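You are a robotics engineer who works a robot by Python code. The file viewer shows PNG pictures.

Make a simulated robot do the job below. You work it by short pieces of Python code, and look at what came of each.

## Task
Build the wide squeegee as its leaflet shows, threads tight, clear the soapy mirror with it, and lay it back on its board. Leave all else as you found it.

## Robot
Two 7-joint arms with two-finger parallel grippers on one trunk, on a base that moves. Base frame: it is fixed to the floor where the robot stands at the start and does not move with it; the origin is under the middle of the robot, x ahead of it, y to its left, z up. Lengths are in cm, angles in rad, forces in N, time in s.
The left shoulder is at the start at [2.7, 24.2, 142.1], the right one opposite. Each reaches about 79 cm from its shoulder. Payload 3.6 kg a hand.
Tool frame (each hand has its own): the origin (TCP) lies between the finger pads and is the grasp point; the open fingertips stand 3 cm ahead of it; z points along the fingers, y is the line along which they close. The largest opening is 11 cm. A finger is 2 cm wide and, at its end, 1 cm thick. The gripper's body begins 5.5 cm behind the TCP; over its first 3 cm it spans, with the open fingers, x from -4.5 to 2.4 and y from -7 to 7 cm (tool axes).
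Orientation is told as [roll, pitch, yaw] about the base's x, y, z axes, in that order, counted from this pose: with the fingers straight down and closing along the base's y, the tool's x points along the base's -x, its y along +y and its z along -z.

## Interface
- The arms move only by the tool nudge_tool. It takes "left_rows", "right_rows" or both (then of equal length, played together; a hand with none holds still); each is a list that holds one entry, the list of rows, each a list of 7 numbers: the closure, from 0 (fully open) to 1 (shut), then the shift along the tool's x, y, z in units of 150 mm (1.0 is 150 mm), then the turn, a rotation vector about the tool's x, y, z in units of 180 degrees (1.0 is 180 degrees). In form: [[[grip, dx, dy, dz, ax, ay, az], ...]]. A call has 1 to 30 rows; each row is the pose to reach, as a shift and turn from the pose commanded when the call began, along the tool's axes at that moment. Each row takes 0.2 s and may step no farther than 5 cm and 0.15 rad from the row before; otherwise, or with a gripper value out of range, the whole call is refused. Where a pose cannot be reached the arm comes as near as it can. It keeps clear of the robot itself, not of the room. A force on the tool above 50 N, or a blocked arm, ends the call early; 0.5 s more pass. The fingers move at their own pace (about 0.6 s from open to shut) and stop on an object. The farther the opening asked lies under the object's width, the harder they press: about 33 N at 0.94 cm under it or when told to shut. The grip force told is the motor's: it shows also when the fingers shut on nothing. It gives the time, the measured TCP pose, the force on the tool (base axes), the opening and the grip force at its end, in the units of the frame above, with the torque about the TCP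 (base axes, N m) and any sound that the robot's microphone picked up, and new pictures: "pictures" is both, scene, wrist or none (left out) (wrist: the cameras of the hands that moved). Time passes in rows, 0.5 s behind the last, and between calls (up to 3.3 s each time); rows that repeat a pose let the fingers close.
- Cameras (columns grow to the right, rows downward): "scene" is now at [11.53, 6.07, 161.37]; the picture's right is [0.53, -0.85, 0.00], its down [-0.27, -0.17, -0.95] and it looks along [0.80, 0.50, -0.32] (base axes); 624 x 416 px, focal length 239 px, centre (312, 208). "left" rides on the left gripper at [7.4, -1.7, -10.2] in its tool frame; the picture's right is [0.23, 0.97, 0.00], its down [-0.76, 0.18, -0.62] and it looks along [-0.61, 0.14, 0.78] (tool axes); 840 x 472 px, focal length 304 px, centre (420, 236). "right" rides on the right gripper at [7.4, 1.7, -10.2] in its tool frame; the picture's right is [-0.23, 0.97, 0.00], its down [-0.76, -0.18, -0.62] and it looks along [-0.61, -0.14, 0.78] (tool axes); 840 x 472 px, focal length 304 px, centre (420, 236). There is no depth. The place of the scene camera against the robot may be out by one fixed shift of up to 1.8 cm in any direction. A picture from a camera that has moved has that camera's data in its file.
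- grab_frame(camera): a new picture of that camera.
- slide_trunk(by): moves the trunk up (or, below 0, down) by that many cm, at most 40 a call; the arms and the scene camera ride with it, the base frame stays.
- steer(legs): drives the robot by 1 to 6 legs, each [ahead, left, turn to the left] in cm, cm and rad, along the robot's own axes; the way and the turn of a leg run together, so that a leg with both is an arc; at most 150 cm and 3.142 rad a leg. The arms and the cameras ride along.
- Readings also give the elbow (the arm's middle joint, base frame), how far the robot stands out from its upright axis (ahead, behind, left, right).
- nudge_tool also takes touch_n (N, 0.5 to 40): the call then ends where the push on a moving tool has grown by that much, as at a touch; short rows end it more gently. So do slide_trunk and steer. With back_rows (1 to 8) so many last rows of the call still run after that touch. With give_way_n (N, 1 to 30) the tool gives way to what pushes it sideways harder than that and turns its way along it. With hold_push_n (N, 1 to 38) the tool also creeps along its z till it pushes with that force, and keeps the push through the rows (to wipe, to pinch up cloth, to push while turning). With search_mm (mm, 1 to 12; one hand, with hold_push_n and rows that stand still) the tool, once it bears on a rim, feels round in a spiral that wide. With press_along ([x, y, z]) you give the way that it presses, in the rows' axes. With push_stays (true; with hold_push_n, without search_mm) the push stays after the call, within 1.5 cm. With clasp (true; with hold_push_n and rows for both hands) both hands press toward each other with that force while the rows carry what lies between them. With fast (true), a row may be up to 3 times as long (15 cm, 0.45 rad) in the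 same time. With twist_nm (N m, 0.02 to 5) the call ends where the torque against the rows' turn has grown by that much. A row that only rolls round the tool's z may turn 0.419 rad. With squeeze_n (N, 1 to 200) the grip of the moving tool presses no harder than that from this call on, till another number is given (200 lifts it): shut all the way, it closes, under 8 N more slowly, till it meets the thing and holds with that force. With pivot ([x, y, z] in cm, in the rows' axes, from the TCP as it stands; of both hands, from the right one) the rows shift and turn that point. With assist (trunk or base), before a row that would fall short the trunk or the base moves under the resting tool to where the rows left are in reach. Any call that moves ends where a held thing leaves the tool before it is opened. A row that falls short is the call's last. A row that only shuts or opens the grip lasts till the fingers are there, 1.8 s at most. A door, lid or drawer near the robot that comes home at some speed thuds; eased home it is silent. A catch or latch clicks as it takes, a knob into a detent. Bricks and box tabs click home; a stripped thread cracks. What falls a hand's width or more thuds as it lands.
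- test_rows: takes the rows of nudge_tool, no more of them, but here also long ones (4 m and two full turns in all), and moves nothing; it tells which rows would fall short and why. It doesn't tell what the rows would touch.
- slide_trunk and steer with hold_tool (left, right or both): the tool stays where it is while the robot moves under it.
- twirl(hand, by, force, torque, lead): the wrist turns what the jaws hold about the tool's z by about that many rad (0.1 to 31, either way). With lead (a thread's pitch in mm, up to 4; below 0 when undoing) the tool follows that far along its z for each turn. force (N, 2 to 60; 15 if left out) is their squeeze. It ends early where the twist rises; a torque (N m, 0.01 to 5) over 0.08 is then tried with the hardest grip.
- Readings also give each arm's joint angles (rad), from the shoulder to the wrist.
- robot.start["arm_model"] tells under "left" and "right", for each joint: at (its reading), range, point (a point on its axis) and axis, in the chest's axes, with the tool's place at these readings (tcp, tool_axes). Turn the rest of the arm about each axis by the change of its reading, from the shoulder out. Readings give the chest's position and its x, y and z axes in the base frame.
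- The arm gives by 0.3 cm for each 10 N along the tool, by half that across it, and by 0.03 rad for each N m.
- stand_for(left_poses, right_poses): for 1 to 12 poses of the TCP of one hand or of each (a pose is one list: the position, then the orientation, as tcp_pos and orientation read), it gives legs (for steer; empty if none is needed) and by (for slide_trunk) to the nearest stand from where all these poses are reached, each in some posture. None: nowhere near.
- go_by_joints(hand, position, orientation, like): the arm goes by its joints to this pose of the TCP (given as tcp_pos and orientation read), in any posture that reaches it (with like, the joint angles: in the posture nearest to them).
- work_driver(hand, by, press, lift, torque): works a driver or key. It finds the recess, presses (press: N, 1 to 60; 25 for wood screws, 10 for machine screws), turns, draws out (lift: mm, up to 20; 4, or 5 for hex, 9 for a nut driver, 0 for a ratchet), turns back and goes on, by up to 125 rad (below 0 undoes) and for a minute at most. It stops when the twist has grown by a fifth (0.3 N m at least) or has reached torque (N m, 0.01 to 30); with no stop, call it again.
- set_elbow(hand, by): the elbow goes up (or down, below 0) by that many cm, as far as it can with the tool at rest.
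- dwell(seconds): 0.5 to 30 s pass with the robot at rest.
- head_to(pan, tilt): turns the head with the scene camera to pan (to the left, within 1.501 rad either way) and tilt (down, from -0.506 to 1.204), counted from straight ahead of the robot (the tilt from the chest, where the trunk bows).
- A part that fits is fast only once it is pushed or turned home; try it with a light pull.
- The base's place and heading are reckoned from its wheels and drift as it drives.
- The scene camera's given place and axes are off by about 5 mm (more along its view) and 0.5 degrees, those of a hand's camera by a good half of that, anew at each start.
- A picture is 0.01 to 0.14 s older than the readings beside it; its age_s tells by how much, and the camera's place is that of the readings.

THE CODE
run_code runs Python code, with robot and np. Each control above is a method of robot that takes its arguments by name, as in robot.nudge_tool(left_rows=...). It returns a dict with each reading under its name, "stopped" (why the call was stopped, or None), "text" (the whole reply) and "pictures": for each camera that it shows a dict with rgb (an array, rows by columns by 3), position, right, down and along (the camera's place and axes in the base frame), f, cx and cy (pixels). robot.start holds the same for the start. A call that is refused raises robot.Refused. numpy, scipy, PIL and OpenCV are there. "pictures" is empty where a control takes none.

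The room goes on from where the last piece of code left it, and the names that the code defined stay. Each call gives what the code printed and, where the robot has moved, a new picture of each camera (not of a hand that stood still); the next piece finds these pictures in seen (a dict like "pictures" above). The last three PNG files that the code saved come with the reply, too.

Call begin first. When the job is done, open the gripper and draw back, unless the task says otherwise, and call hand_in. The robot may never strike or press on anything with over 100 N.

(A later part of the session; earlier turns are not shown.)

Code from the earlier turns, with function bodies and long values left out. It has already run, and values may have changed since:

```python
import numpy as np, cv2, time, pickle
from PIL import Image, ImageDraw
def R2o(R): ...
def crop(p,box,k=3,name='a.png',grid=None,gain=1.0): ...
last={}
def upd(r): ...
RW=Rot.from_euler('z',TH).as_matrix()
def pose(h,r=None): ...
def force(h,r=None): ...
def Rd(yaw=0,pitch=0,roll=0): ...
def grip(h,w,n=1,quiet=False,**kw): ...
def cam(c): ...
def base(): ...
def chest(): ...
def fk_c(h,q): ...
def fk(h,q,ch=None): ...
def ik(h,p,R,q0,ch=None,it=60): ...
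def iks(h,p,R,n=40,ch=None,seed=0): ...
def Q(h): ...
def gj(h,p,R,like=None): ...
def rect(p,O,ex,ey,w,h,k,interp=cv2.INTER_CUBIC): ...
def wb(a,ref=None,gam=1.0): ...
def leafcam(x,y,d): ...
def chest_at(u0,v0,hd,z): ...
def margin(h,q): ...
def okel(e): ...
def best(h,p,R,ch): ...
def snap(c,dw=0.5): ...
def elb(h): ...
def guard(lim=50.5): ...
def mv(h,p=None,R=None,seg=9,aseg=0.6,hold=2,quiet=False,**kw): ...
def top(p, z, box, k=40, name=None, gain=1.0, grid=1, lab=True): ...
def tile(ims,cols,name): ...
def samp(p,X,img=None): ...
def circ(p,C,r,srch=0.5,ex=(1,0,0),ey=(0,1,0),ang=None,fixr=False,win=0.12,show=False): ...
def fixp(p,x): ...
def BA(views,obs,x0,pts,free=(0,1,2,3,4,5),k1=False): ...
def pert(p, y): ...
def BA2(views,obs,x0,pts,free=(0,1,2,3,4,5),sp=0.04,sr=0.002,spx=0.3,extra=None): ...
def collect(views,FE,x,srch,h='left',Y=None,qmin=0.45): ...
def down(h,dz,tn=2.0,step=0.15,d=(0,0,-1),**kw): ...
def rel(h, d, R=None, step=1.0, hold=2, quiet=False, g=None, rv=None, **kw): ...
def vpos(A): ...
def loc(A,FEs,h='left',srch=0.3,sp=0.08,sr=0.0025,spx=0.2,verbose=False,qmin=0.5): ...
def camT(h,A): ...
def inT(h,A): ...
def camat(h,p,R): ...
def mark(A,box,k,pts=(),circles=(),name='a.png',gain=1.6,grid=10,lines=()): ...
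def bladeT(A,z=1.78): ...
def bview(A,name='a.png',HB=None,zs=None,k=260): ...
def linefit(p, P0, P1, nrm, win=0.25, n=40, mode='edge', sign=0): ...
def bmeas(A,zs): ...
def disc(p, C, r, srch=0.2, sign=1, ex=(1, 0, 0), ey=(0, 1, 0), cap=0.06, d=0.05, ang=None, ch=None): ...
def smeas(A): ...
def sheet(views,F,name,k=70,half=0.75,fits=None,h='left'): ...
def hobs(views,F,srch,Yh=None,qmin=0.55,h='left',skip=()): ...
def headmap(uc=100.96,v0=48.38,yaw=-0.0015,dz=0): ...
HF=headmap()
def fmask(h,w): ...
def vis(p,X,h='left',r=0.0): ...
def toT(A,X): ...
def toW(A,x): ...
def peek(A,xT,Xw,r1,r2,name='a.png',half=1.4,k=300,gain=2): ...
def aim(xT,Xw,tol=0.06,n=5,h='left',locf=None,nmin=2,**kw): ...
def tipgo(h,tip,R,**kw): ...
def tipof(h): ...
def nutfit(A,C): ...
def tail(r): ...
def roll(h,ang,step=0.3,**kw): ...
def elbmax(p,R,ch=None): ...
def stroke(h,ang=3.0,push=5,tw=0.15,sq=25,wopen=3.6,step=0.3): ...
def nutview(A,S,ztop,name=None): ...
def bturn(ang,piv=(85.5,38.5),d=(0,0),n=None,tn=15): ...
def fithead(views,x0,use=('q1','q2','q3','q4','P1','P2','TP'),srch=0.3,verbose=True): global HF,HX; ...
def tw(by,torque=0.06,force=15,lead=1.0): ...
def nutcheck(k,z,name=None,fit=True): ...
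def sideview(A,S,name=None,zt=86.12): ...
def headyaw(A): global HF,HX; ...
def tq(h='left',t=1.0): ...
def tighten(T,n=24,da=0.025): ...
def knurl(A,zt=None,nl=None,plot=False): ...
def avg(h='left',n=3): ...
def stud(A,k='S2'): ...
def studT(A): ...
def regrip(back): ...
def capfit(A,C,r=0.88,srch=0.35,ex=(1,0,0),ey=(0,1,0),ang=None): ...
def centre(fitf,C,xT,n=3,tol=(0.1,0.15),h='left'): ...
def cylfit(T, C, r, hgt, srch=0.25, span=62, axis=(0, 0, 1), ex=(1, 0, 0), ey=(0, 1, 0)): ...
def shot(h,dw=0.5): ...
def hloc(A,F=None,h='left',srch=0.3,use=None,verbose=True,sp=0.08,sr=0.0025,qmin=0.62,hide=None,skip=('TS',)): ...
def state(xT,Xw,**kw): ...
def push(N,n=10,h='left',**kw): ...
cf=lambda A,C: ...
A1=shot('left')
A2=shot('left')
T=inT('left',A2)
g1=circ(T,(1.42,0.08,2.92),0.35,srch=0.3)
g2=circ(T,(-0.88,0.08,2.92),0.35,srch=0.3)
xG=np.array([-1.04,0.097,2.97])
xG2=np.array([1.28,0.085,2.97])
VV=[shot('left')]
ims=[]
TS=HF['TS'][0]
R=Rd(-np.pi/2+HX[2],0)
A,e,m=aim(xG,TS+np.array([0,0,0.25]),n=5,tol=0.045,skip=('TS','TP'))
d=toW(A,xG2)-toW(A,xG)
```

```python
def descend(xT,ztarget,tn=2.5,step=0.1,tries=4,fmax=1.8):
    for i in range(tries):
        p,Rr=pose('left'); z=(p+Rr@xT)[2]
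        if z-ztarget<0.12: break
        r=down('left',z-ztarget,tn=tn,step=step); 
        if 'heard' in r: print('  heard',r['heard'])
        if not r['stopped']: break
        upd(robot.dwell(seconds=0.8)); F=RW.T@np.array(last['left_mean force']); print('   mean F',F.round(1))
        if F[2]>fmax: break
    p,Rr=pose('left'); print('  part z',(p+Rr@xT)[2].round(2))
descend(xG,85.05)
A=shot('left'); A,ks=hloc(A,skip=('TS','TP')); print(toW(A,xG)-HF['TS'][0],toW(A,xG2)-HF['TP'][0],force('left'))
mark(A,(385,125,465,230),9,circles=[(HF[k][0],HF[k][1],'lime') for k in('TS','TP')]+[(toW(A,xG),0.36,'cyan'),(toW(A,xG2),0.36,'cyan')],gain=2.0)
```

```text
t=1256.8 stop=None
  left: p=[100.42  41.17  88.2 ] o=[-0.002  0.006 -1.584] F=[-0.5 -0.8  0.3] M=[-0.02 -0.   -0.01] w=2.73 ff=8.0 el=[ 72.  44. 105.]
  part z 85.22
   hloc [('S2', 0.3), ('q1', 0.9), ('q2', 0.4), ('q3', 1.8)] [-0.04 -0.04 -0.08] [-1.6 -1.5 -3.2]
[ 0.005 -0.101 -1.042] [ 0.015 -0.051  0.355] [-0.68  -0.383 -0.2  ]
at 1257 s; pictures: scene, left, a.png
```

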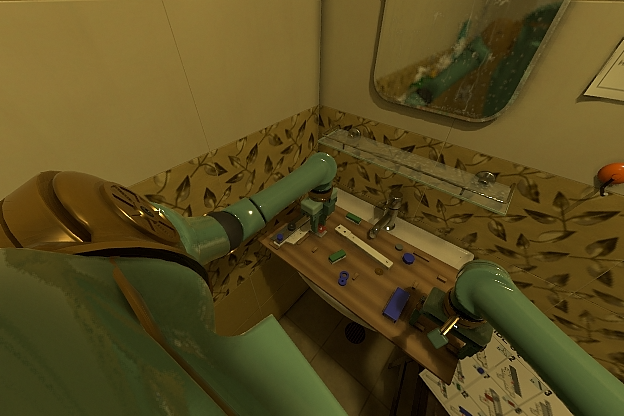

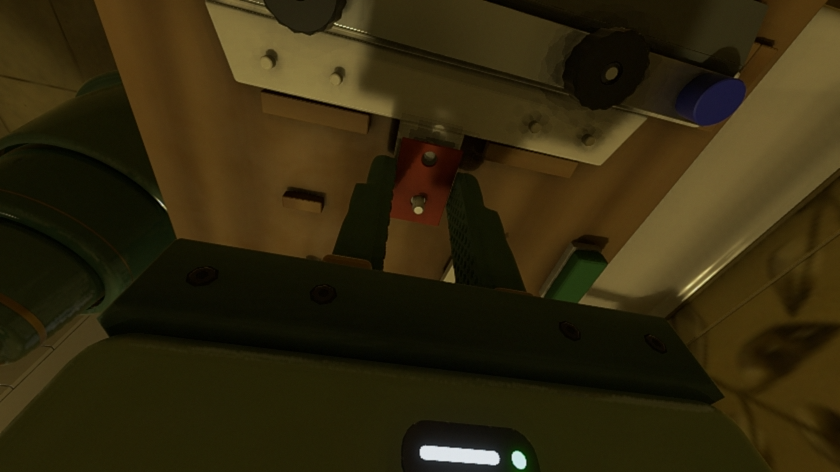

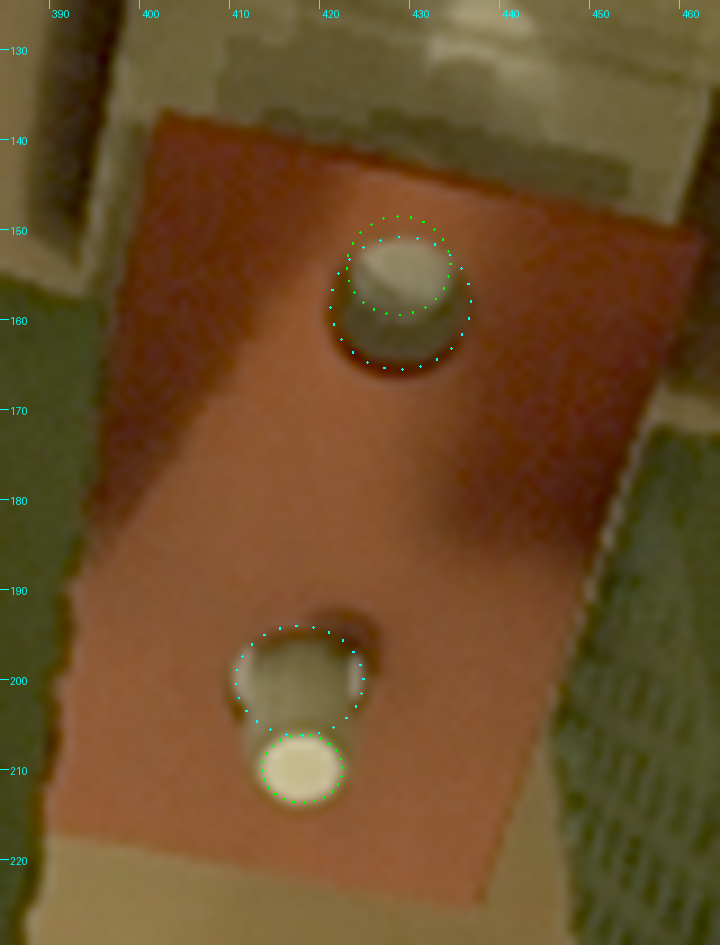

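```python
r=rel('left',(0,0.05,-0.05),quiet=True)
descend(xG,83.7)
A=shot('left'); A,ks=hloc(A,skip=('TS','TP')); print(toW(A,xG)-HF['TS'][0],toW(A,xG2)-HF['TP'][0],force('left'))
mark(A,(385,125,465,230),9,circles=[(HF[k][0],HF[k][1],'lime') for k in('TS','TP')]+[(toW(A,xG),0.36,'cyan'),(toW(A,xG2),0.36,'cyan')],gain=2.0)
```

```text
t=1261.8 stop=stopped in row 15 (left hand): the force on the tool changed by as much as was asked; the commanded pose now lies on the row's line, as far along as the tool got
  left: p=[100.4   41.19  86.64] o=[-0.002  0.006 -1.584] F=[0.8 0.6 0.2] M=[-0.01 -0.02  0.  ] w=2.73 ff=8.0 el=[ 72.  43. 104.]
   mean F [0.2 0.2 0.6]
  part z 83.67
   hloc [('S2', 0.2), ('q1', 0.5), ('q2', 0.2), ('q3', 0.6), ('q4', 1.2)] [-0.01 -0.1   0.02] [-0.7 -4.7 -8.2]
[ 0.024 -0.093 -2.455] [ 0.047 -0.043 -1.059] [ 0.058 -0.129  1.5  ]
at 1263 s; pictures: scene, left, a.png
```

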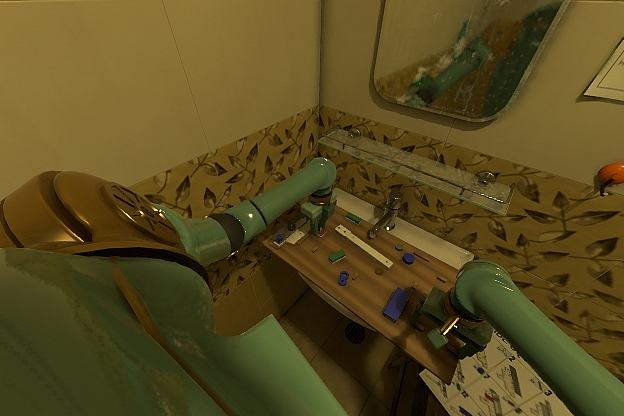

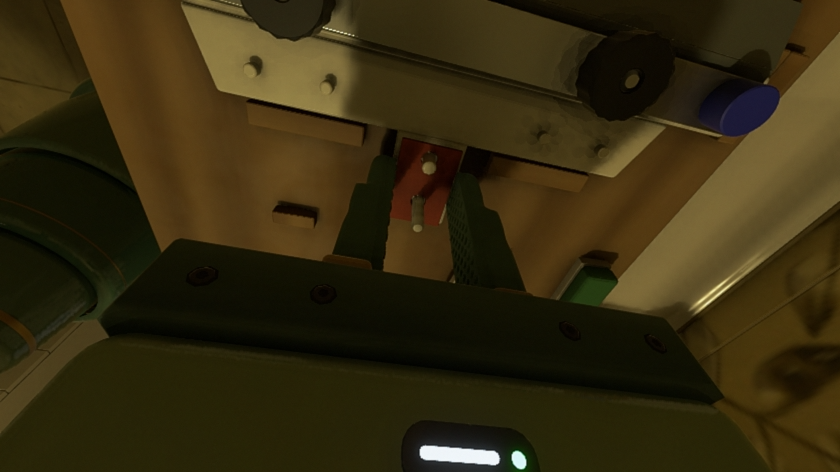

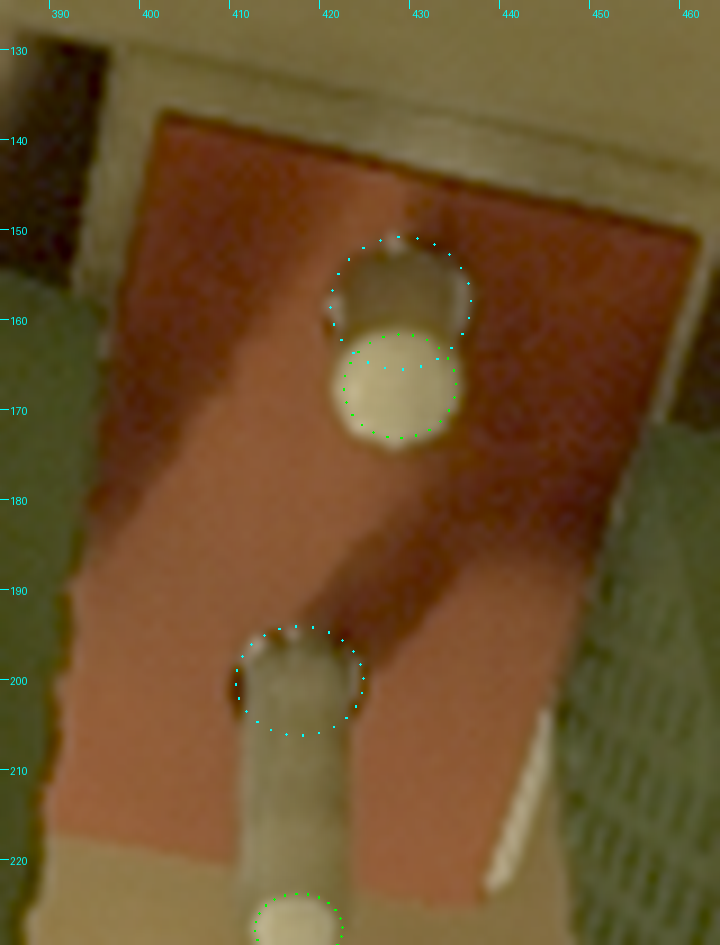

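```python
r=rel('left',(0,0,0.05),quiet=True)
r=grip('left',4.0,n=3,quiet=True)
r=rel('left',(0,0,4),step=1.2,quiet=True)
r=grip('left',9,n=2,quiet=True)
r=mv('left',(101,33,92.5),Rd(-np.pi/2,0),quiet=True); H1=shot('left')
r=mv('left',(102,25,92.5),Rd(-np.pi/2,0),quiet=True); H2=shot('left')
r=mv('left',(102,28,93),Rd(-np.pi/2+0.5,0),quiet=True)
r=mv('left',(104,28,93),Rd(0,-0.25),quiet=True); H3=shot('left')
tile([top(a,84.46,(97,109,15,46),40,None,1.6) for a in (H1,H2,H3)],1,'a.png')
Image.fromarray(H3['rgb']).save('b.png')
```

```text
at 1275 s; pictures: scene, left, a.png, b.png
```

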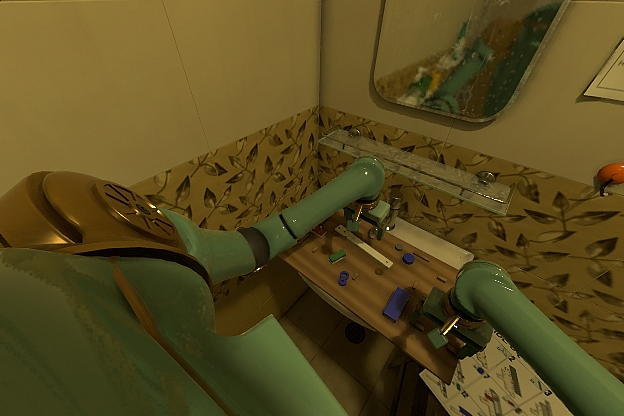

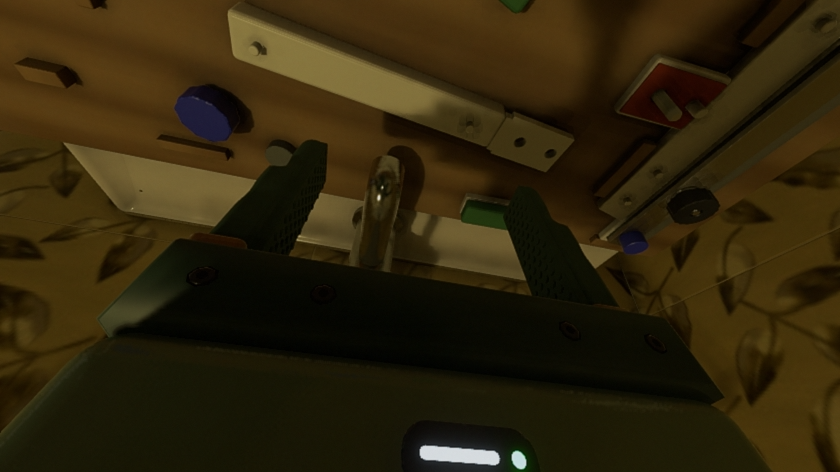

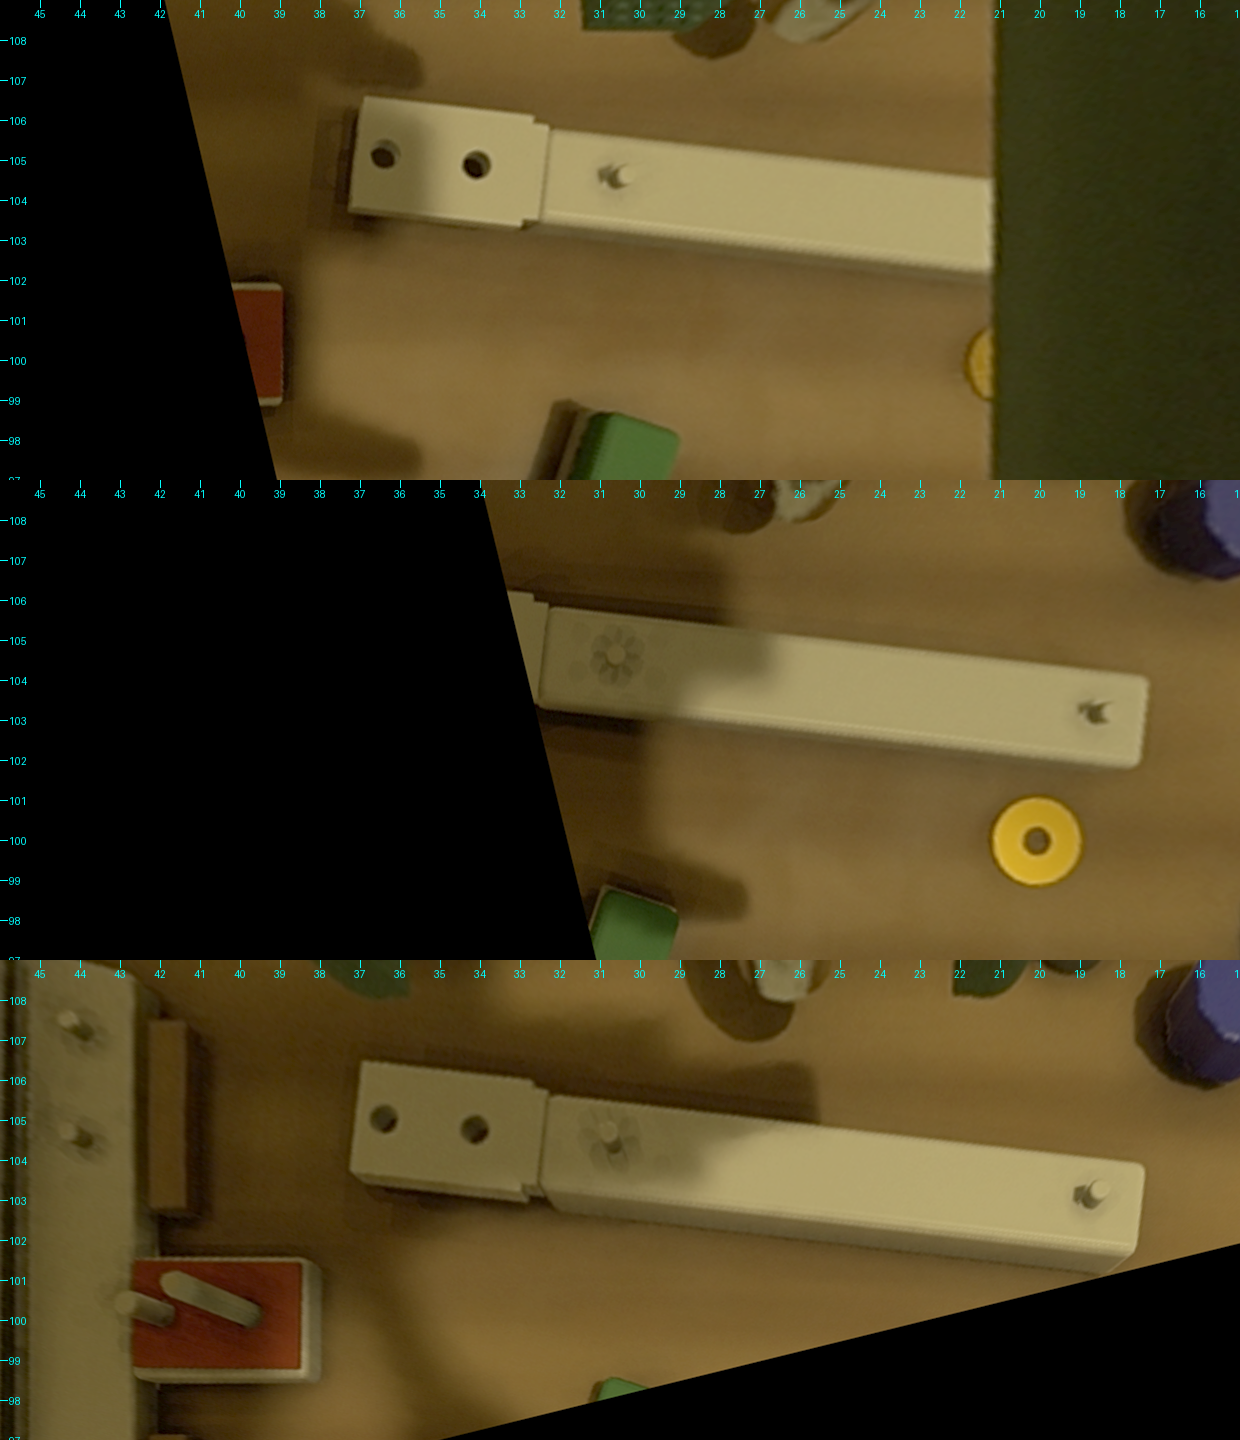

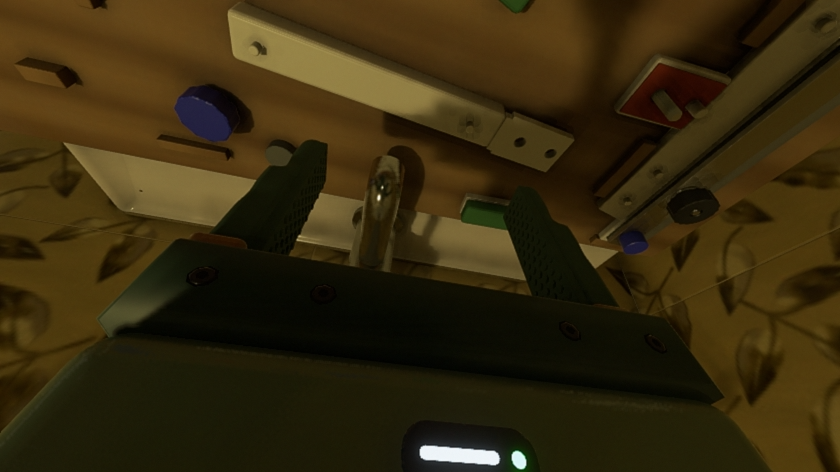

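```python
R=Rd(-np.pi/2-0.116,-0.3)
r=grip('left',3.8,n=2,quiet=True)
r=mv('left',(102,32,92),Rd(-0.9,-0.25),quiet=True)
r=mv('left',(102.5,32,91),R,quiet=True)
r=mv('left',(104.65,31.6,89.0),R,step=1,touch_n=4)
A=shot('left'); h1=circ(A,(105.1,36.38,84.46),0.35,srch=0.4); h2=circ(A,(104.85,34.1,84.46),0.35,srch=0.4); print(h1,h2); print(toT(A,h1['C']),toT(A,h2['C']))
Image.fromarray(A['rgb']).save('a.png')
```

```text
t=1285.6 stop=None
  left: p=[104.62  31.42  89.05] o=[-0.002 -0.302 -1.683] F=[ 0.3 -0.4  0. ] M=[-0.02 -0.    0.03] w=3.89 ff=0.0 el=[ 76.  40. 106.]
{'C': array([105.135,  36.26 ,  84.46 ]), 'r': np.float64(0.3697549343400975), 'q': 0.875, 'uv': array([460.018,  41.303]), 'e': 0.5012831687927246} {'C': array([104.868,  33.959,  84.46 ]), 'r': np.float64(0.35573752244228124), 'q': 1.0, 'uv': array([442.149,  98.722]), 'e': 0.643585205078125}
[5.984 0.018 2.939] [3.771 0.015 3.625]
at 1286 s; pictures: scene, left, a.png
```

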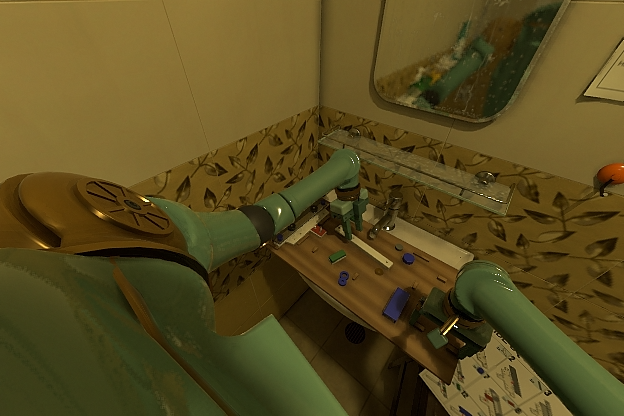

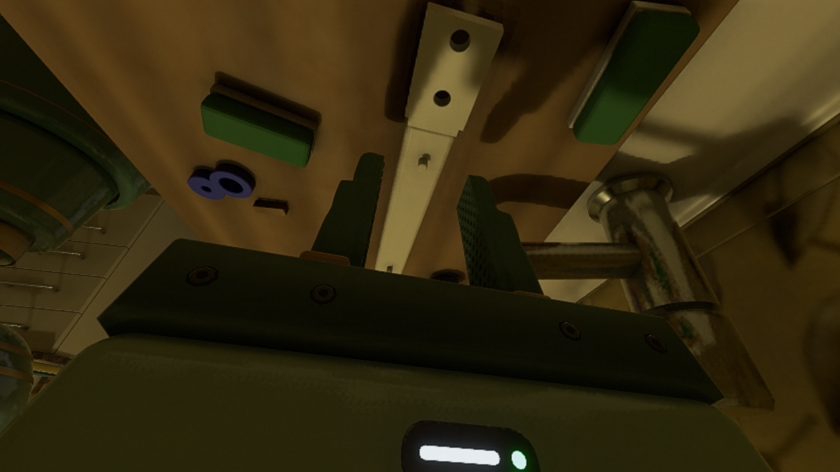

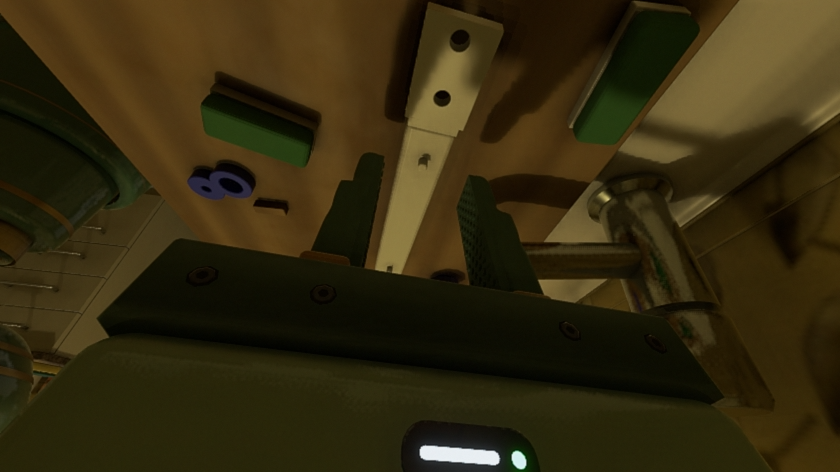

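```python
r=rel('left',(-0.03,0.05,-1.6),step=0.6,touch_n=4,quiet=True)
r=down('left',pose('left')[0][2]-86.42,tn=4,step=0.2)
r=grip('left',0,n=6,squeeze_n=30)
A0=shot('left'); h1=circ(A0,h1['C'],0.36,srch=0.4); h2=circ(A0,h2['C'],0.36,srch=0.4); print(h1,h2)
xH1,xH2=toT(A0,h1['C']),toT(A0,h2['C']); axH=A0['tR'].T@np.array([0,0,-1.]); print(xH1,xH2,np.linalg.norm(xH1-xH2))
r=rel('left',(-0.6,0.3,1.5),step=0.5)
A=shot('left'); T=inT('left',A); exH=(xH1-xH2)/np.linalg.norm(xH1-xH2); eyH=np.cross(axH,exH)
g1=circ(T,xH1,0.36,srch=0.3,ex=exH,ey=eyH); g2=circ(T,xH2,0.36,srch=0.3,ex=exH,ey=eyH); print(g1,g2)
Image.fromarray(A['rgb']).save('a.png')
```

```text
t=1289.0 stop=None
  left: p=[104.59  31.57  86.25] o=[ 0.004 -0.301 -1.685] F=[-0.3  0.   0.4] M=[ 0.02 -0.01  0.01] w=3.89 ff=0.1 el=[ 76.  39. 106.]
t=1290.6 stop=None
  left: p=[104.62  31.59  86.3 ] o=[ 0.002 -0.303 -1.682] F=[ 0.4 -0.1 -0.2] M=[-0.01 -0.02  0.  ] w=2.28 ff=33.0 el=[ 76.  39. 106.]
{'C': array([105.225,  36.374,  84.46 ]), 'r': np.float64(0.3664883745546867), 'q': 0.8125, 'uv': array([463.019,  81.17 ]), 'e': 0.215694397687912} {'C': array([104.952,  34.09 ,  84.46 ]), 'r': np.float64(0.35937281360153533), 'q': 0.9583333333333334, 'uv': array([442.152, 139.212]), 'e': 0.3945797085762024}
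[5.174 0.097 0.353] [2.978 0.083 1.042] 2.3010947534179276
t=1292.4 stop=None
  left: p=[103.9   31.91  87.9 ] o=[ 0.    -0.3   -1.684] F=[ 0.5 -0.2 -0.6] M=[ 0.01 -0.01  0.  ] w=2.28 ff=33.0 el=[ 76.  40. 105.]
{'C': array([5.174, 0.094, 0.354]), 'r': np.float64(0.36843867137516567), 'q': 0.8333333333333334, 'uv': array([462.923,  81.146]), 'e': 0.2065121978521347} {'C': array([2.978, 0.082, 1.042]), 'r': np.float64(0.3581126208906472), 'q': 1.0, 'uv': array([442.12 , 139.205]), 'e': 0.43990156054496765}
at 1293 s; pictures: scene, left, a.png
```

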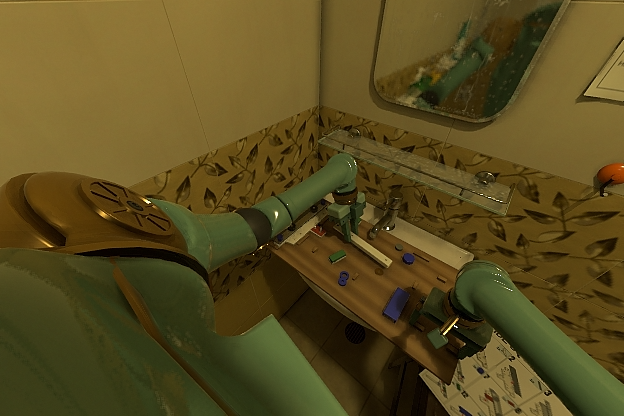

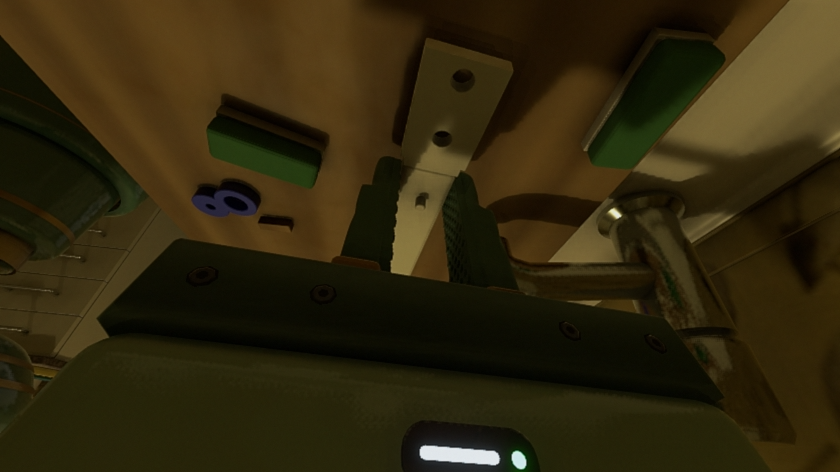

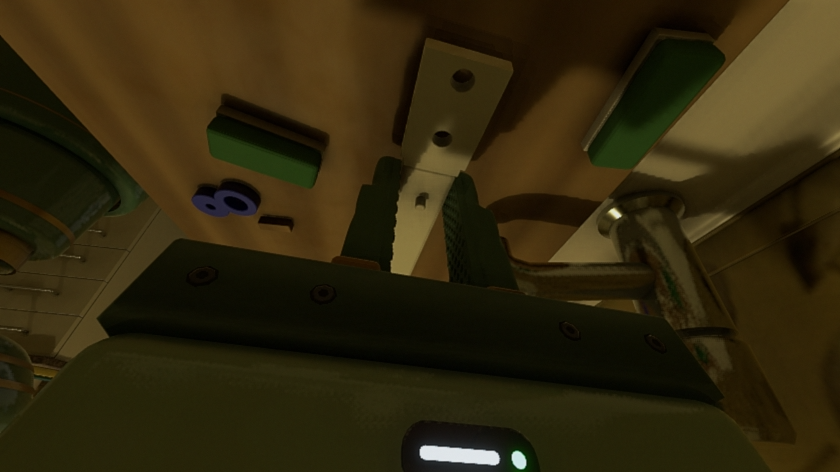

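```python
xB1,xB2=xH1+0.62*axH,xH2+0.62*axH
def Rfor(ex,ez,exW):
    # tool orientation that takes tool-frame directions ex, ez to room directions exW and straight down
    ez=ez/np.linalg.norm(ez); ex=ex-ez*(ex@ez); ex/=np.linalg.norm(ex); A_=np.array([ex,np.cross(ez,ex),ez]).T
    eW=np.array(exW,float); eW/=np.linalg.norm(eW); dz=np.array([0,0,-1.]); B_=np.array([eW,np.cross(dz,eW),dz]).T
    return B_@A_.T
R=Rfor(exH,axH,(-np.sin(HX[2]),np.cos(HX[2]),0)); print(R2o(R))
TS=HF['TS'][0]
r=rel('left',(-1.5,0,2.2),step=1,quiet=True)
r=mv('left',TS+np.array([0,-3.0,0.9])-R@xB2,R,step=1.5); VV=[shot('left')]
r=mv('left',TS+np.array([0,0,0.8])-R@xB2,R,step=1); VV.append(shot('left'))
ims=[]
for a in VV:
    A,ks=hloc(a,skip=('TS',) if a is VV[1] else ()); ims.append(mark(A,(250,0,680,220),2.3,circles=[(HF[k][0],HF[k][1],'red') for k in HF]+[(toW(A,xH1),0.36,'cyan'),(toW(A,xH2),0.36,'cyan')],gain=2.0,name=None,grid=None))
tile(ims,1,'a.png')
```

```text
[ 0.001 -0.304 -1.573]
t=1295.2 stop=None
  left: p=[100.34  34.5   89.62] o=[-0.003 -0.306 -1.569] F=[-0.2 -0.7  0. ] M=[0.07 0.01 0.01] w=2.28 ff=32.8 el=[ 71.  44. 105.]
t=1297.0 stop=None
  left: p=[100.27  37.68  89.42] o=[-0.003 -0.306 -1.569] F=[ 0.   0.6 -0.3] M=[ 0.02  0.02 -0.02] w=2.28 ff=33.1 el=[ 72.  45. 105.]
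   hloc [('TS', 0.0)] [-0.   -0.06  0.02] [-0.1  0.   0. ]
   hloc [('q3', 1.0), ('q4', 0.6), ('TP', 3.5)] [ 0.09 -0.16  0.  ] [-0.7  2.3  1.7]
at 1298 s; pictures: scene, left, a.png
```

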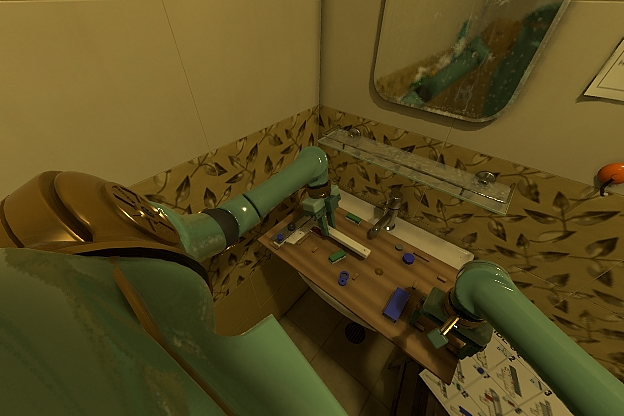

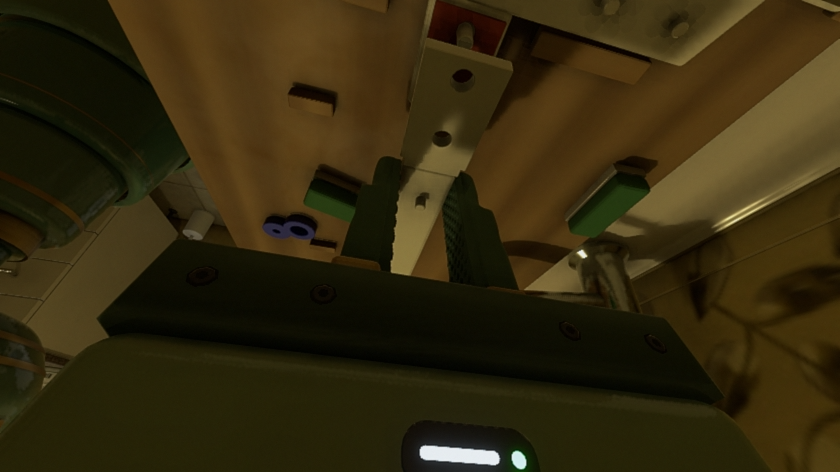

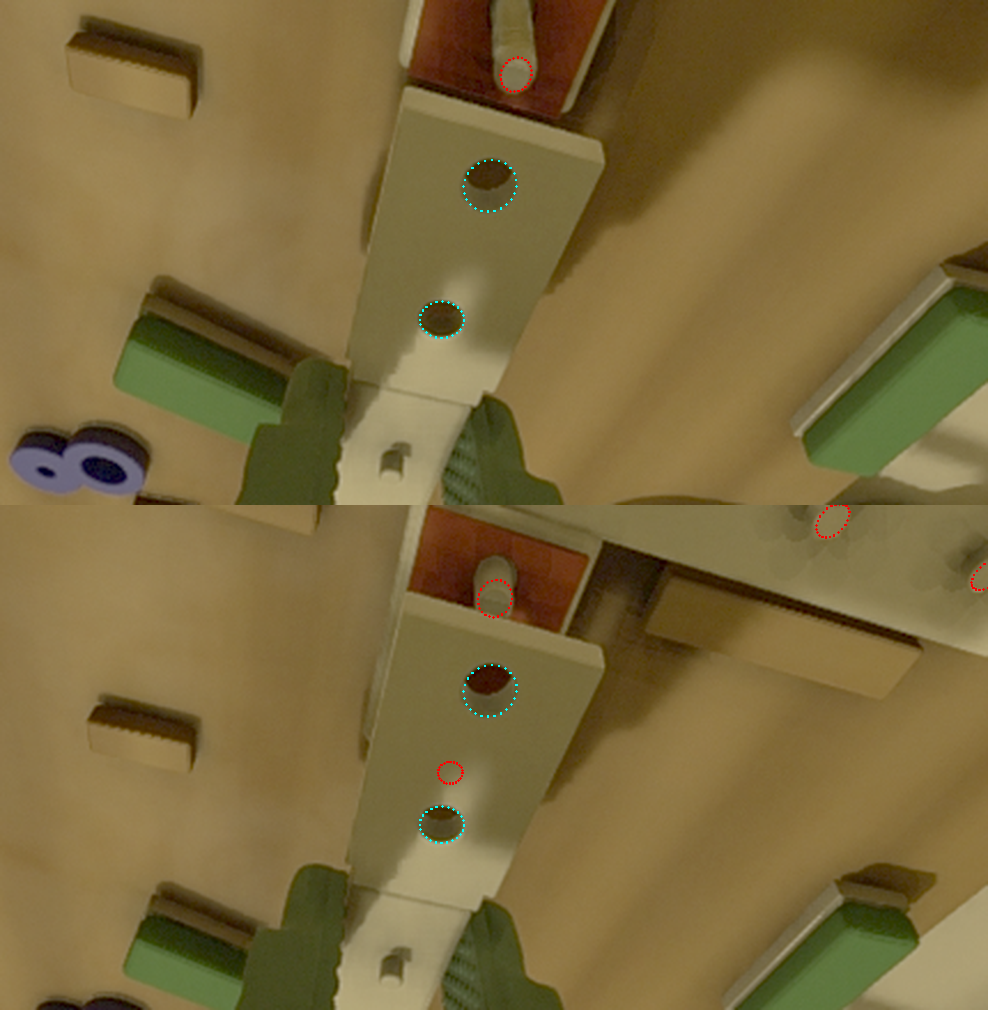

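```python
def ov(A,box,k,name=None,t=0.62):
    cs=[(HF[k_][0],HF[k_][1],'red') for k_ in ('q3','q4','TS')]+[(HF['TP'][0],0.3,'red'),(np.r_[HF['TP'][0][:2],83.75],0.3,'yellow'),(np.r_[HF['TS'][0][:2],83.75],0.3,'yellow')]
    cs+=[(toW(A,x),0.36,'cyan') for x in(xH1,xH2)]+[(toW(A,x+t*axH),0.36,'lime') for x in(xH1,xH2)]
    return mark(A,box,k,circles=cs,gain=2.2,name=name,grid=10)
tile([ov(VV[0],(410,0,520,160),6.5),ov(VV[1],(410,0,520,160),6.5)],2,'a.png')
ov(VV[1],(580,0,720,60),7,'b.png')
```

```text
at 1298 s; pictures: a.png, b.png
```

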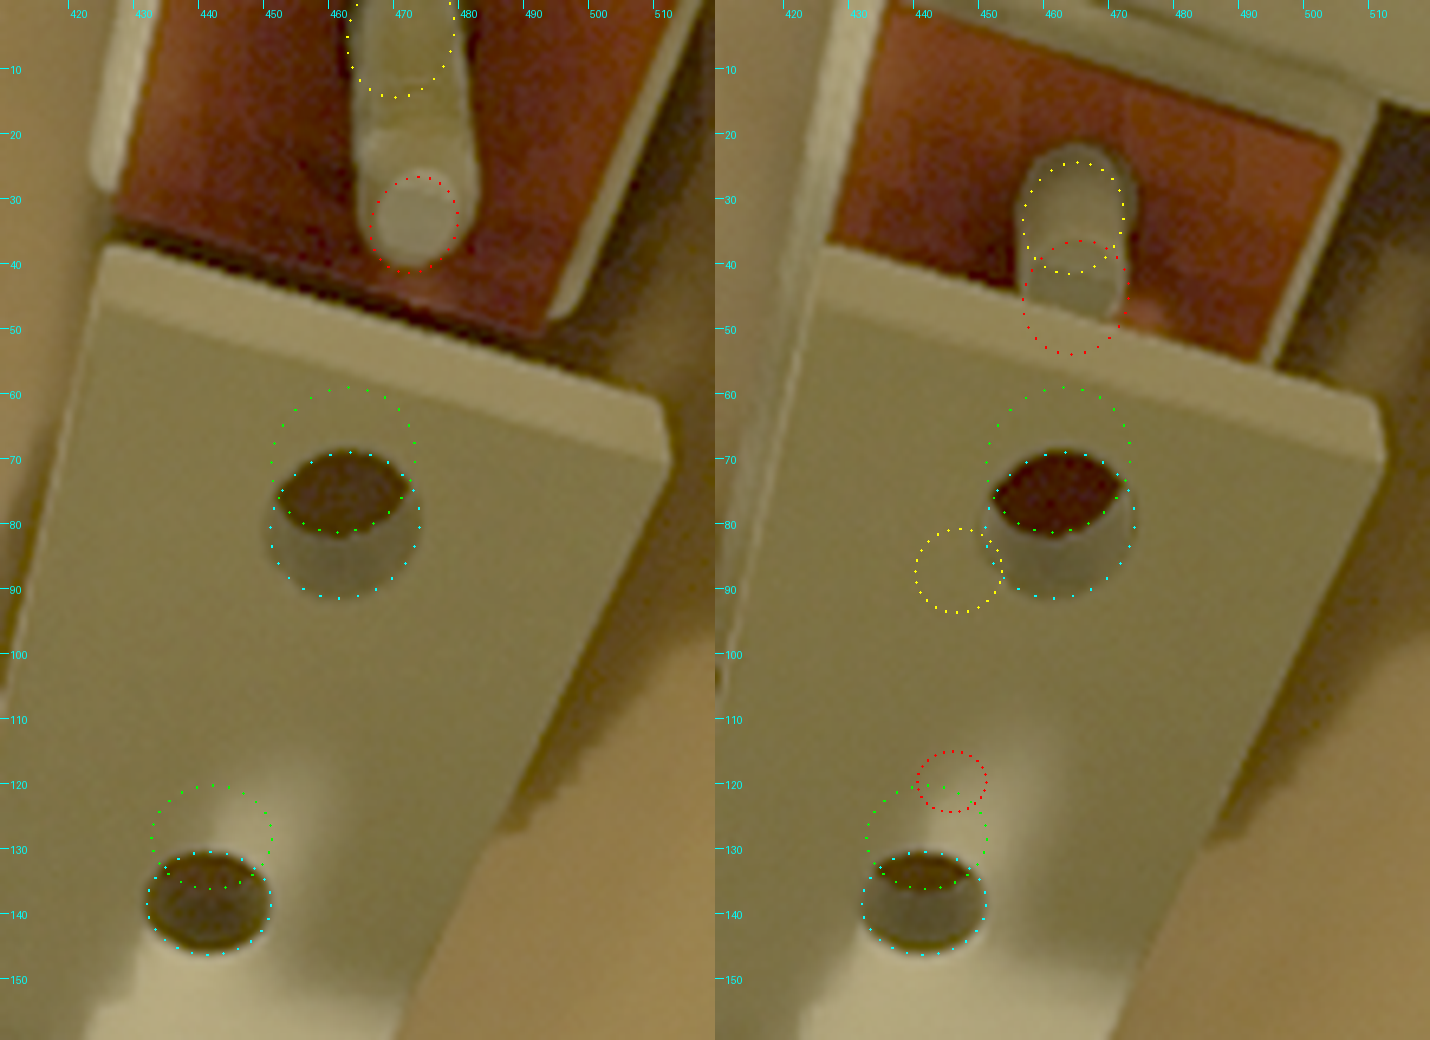

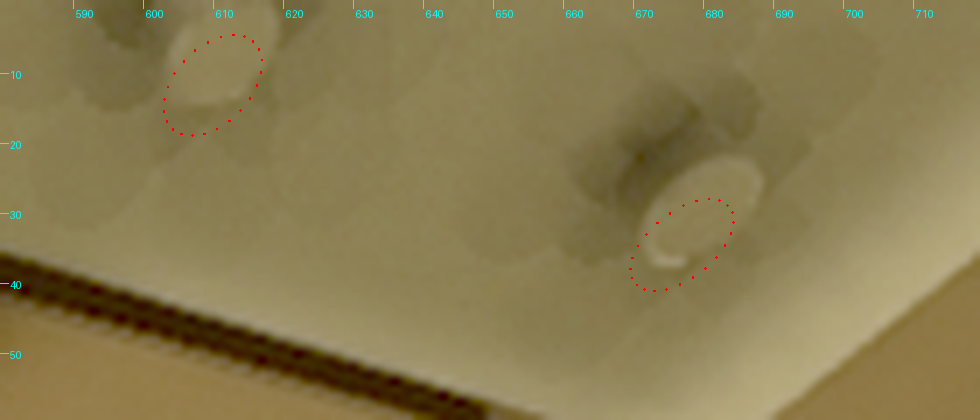

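```python
TSc=HF['TS'][0]+np.array([0,0.03,0])
def tploc(A,**kw):
    # near rim of the gasket's hole round the short pin
    C=np.r_[HF['TP'][0][:2]+np.array([0,0.03]),83.75]
    f=disc(A,C,0.34,0.25,sign=1,cap=0.05,d=0.05,ang=np.radians(np.linspace(5,175,24)),ch=(-0.6,1.2,0.2)); d=C-f['C']; print('   tp shift',d.round(2),round(f['q'],2))
    q=dict(A); q['position']=A['position']+0.75*d; q['tp']=A['tp']+0.75*d
    return q,['a','b']
print(TSc-toW(VV[1],xB2)); tploc(VV[1])
r=rel('left',(TSc+np.array([0,0,0.3])-toW(VV[1],xB2)),step=0.3,quiet=True)
A,e,m=aim(xB2,TSc+np.array([0,0,0.3]),n=4,tol=0.05,locf=tploc)
d=toW(A,xH1)-toW(A,xH2); print('yaw err',np.arctan2(d[1],d[0])-np.pi/2-HX[2],'tilt',A['tR']@axH)
ov(A,(410,0,520,160),6.5,'a.png')
```

```text
[ 0.17  -0.061 -0.749]
   tp shift [ 0.01 -0.02  0.  ] 1.0
   tp shift [-0.02  0.    0.  ] 1.0
  aim err [-0.023 -0.005 -0.071] mean [-0.023 -0.005 -0.071] o [-0.001 -0.307 -1.571]
   tp shift [ 0.05 -0.02  0.  ] 1.0
  aim err [0.027 0.062 0.065] mean [0.013 0.031 0.032] o [-0.001 -0.306 -1.569]
yaw err 0.0028742397610335545 tilt [-0.002 -0.003 -1.   ]
at 1300 s; pictures: scene, left, a.png
```

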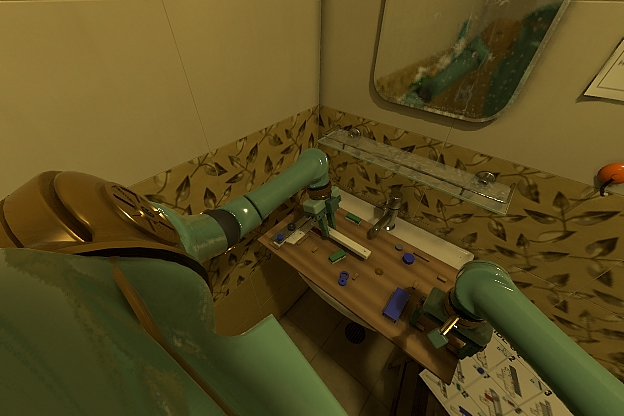

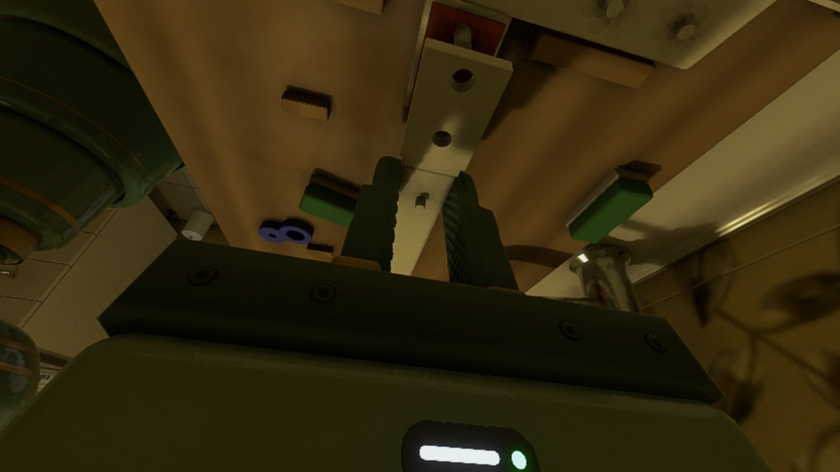

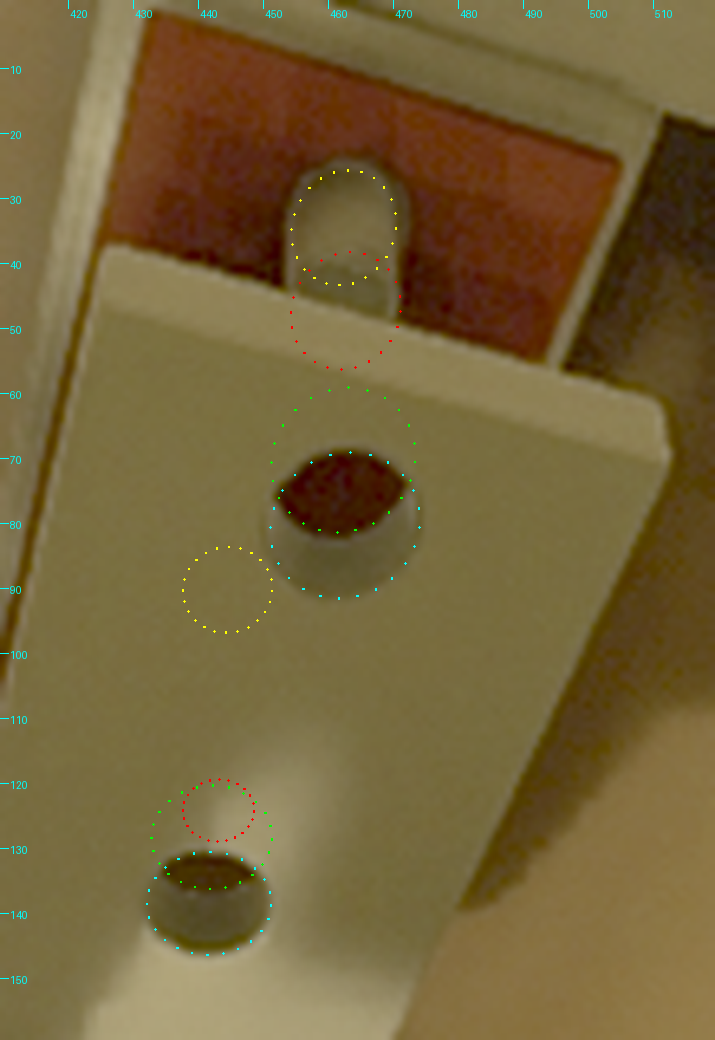

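```python
descend(xB2,85.1,tn=2.8)
A=shot('left'); print(toW(A,xB2)-TSc,force('left'))
T=inT('left',A); print(circ(T,xH1,0.36,srch=0.3,ex=exH,ey=eyH)['C']-xH1)
ov(A,(410,20,520,180),6.5,'a.png')
```

```text
t=1303.0 stop=None
  left: p=[100.28  37.66  87.74] o=[-0.001 -0.306 -1.569] F=[-0.2  1.1  0.3] M=[ 0.03 -0.02 -0.04] w=2.28 ff=32.6 el=[ 71.  44. 105.]
  part z 85.23
[-0.01  -0.027 -0.984] [ 0.667  0.067 -0.7  ]
[-0.003 -0.016  0.001]
at 1304 s; pictures: scene, left, a.png
```

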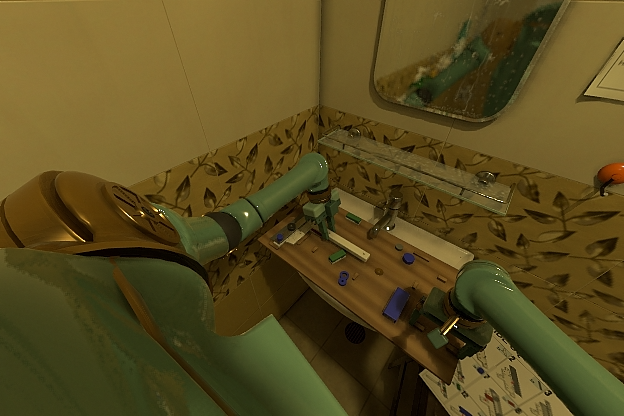

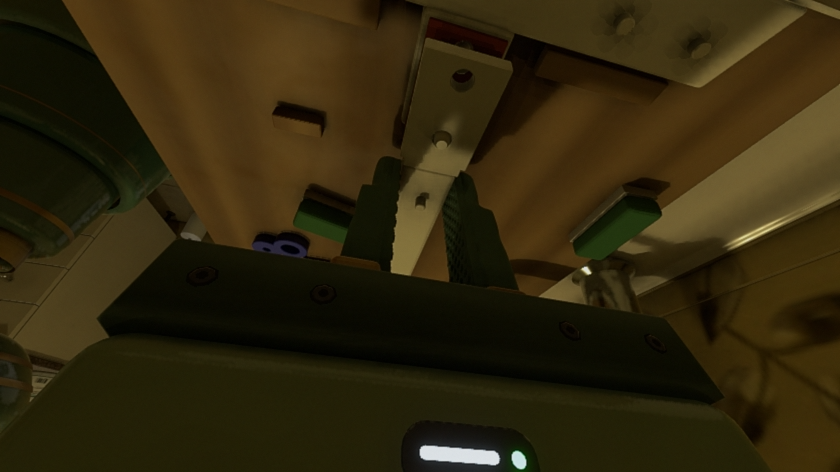

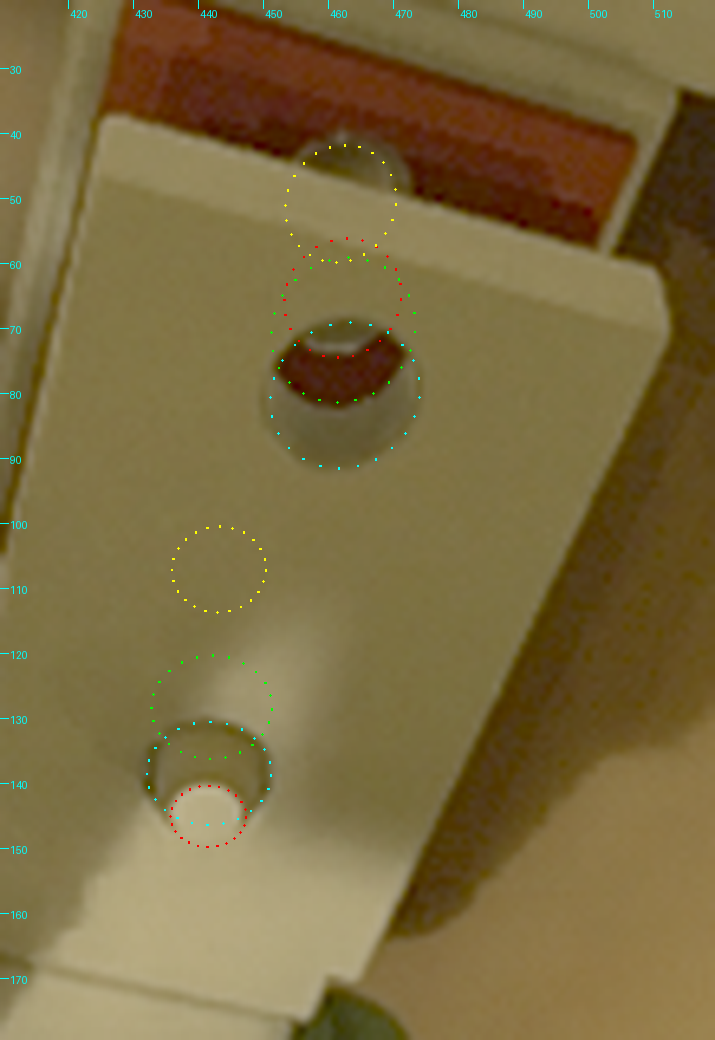

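```python
descend(xB2,83.55,tn=3.0)
A=shot('left'); print(toW(A,xB2)-TSc,force('left'),RW.T@np.array(last['left_moment']))
T=inT('left',A)
ov(A,(410,20,520,180),6.5,'a.png')
```

```text
t=1306.9 stop=stopped in row 14 (left hand): the force on the tool changed by as much as was asked; the commanded pose now lies on the row's line, as far along as the tool got
  left: p=[100.44  37.66  86.36] o=[-0.003 -0.306 -1.569] F=[ 0.6 -0.9 -0.3] M=[ 0.04  0.   -0.02] w=2.28 ff=33.0 el=[ 72.  44. 105.]
   mean F [-0.1  0.1 -0.4]
t=1308.9 stop=stopped in row 3 (left hand): the force on the tool changed by as much as was asked; the commanded pose now lies on the row's line, as far along as the tool got
  left: p=[100.5   37.8   86.38] o=[-0.003 -0.306 -1.569] F=[ 0.1 -0.4 -0.3] M=[-0.    0.02  0.01] w=2.28 ff=33.4 el=[ 72.  44. 105.]
   mean F [0.7 0.5 0.5]
t=1310.8 stop=stopped in row 3 (left hand): the force on the tool changed by as much as was asked; the commanded pose now lies on the row's line, as far along as the tool got
  left: p=[100.49  37.77  86.37] o=[-0.002 -0.305 -1.57 ] F=[-0.1  0.3 -1.1] M=[-0.    0.02  0.02] w=2.28 ff=33.1 el=[ 72.  44. 105.]
   mean F [0.3 0.5 0.3]
t=1312.8 stop=stopped in row 3 (left hand): the force on the tool changed by as much as was asked; the commanded pose now lies on the row's line, as far along as the tool got
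  left: p=[100.49  37.59  86.42] o=[-0.002 -0.307 -1.568] F=[-0.2  0.4 -0.2] M=[0.05 0.02 0.02] w=2.28 ff=33.3 el=[ 72.  44. 105.]
   mean F [ 0.7 -0.6  0.5]
  part z 83.99
[ 0.032 -0.045 -2.24 ] [ 0.935 -0.355  0.   ] [ 0.104 -0.007 -0.06 ]
at 1314 s; pictures: scene, left, a.png
```

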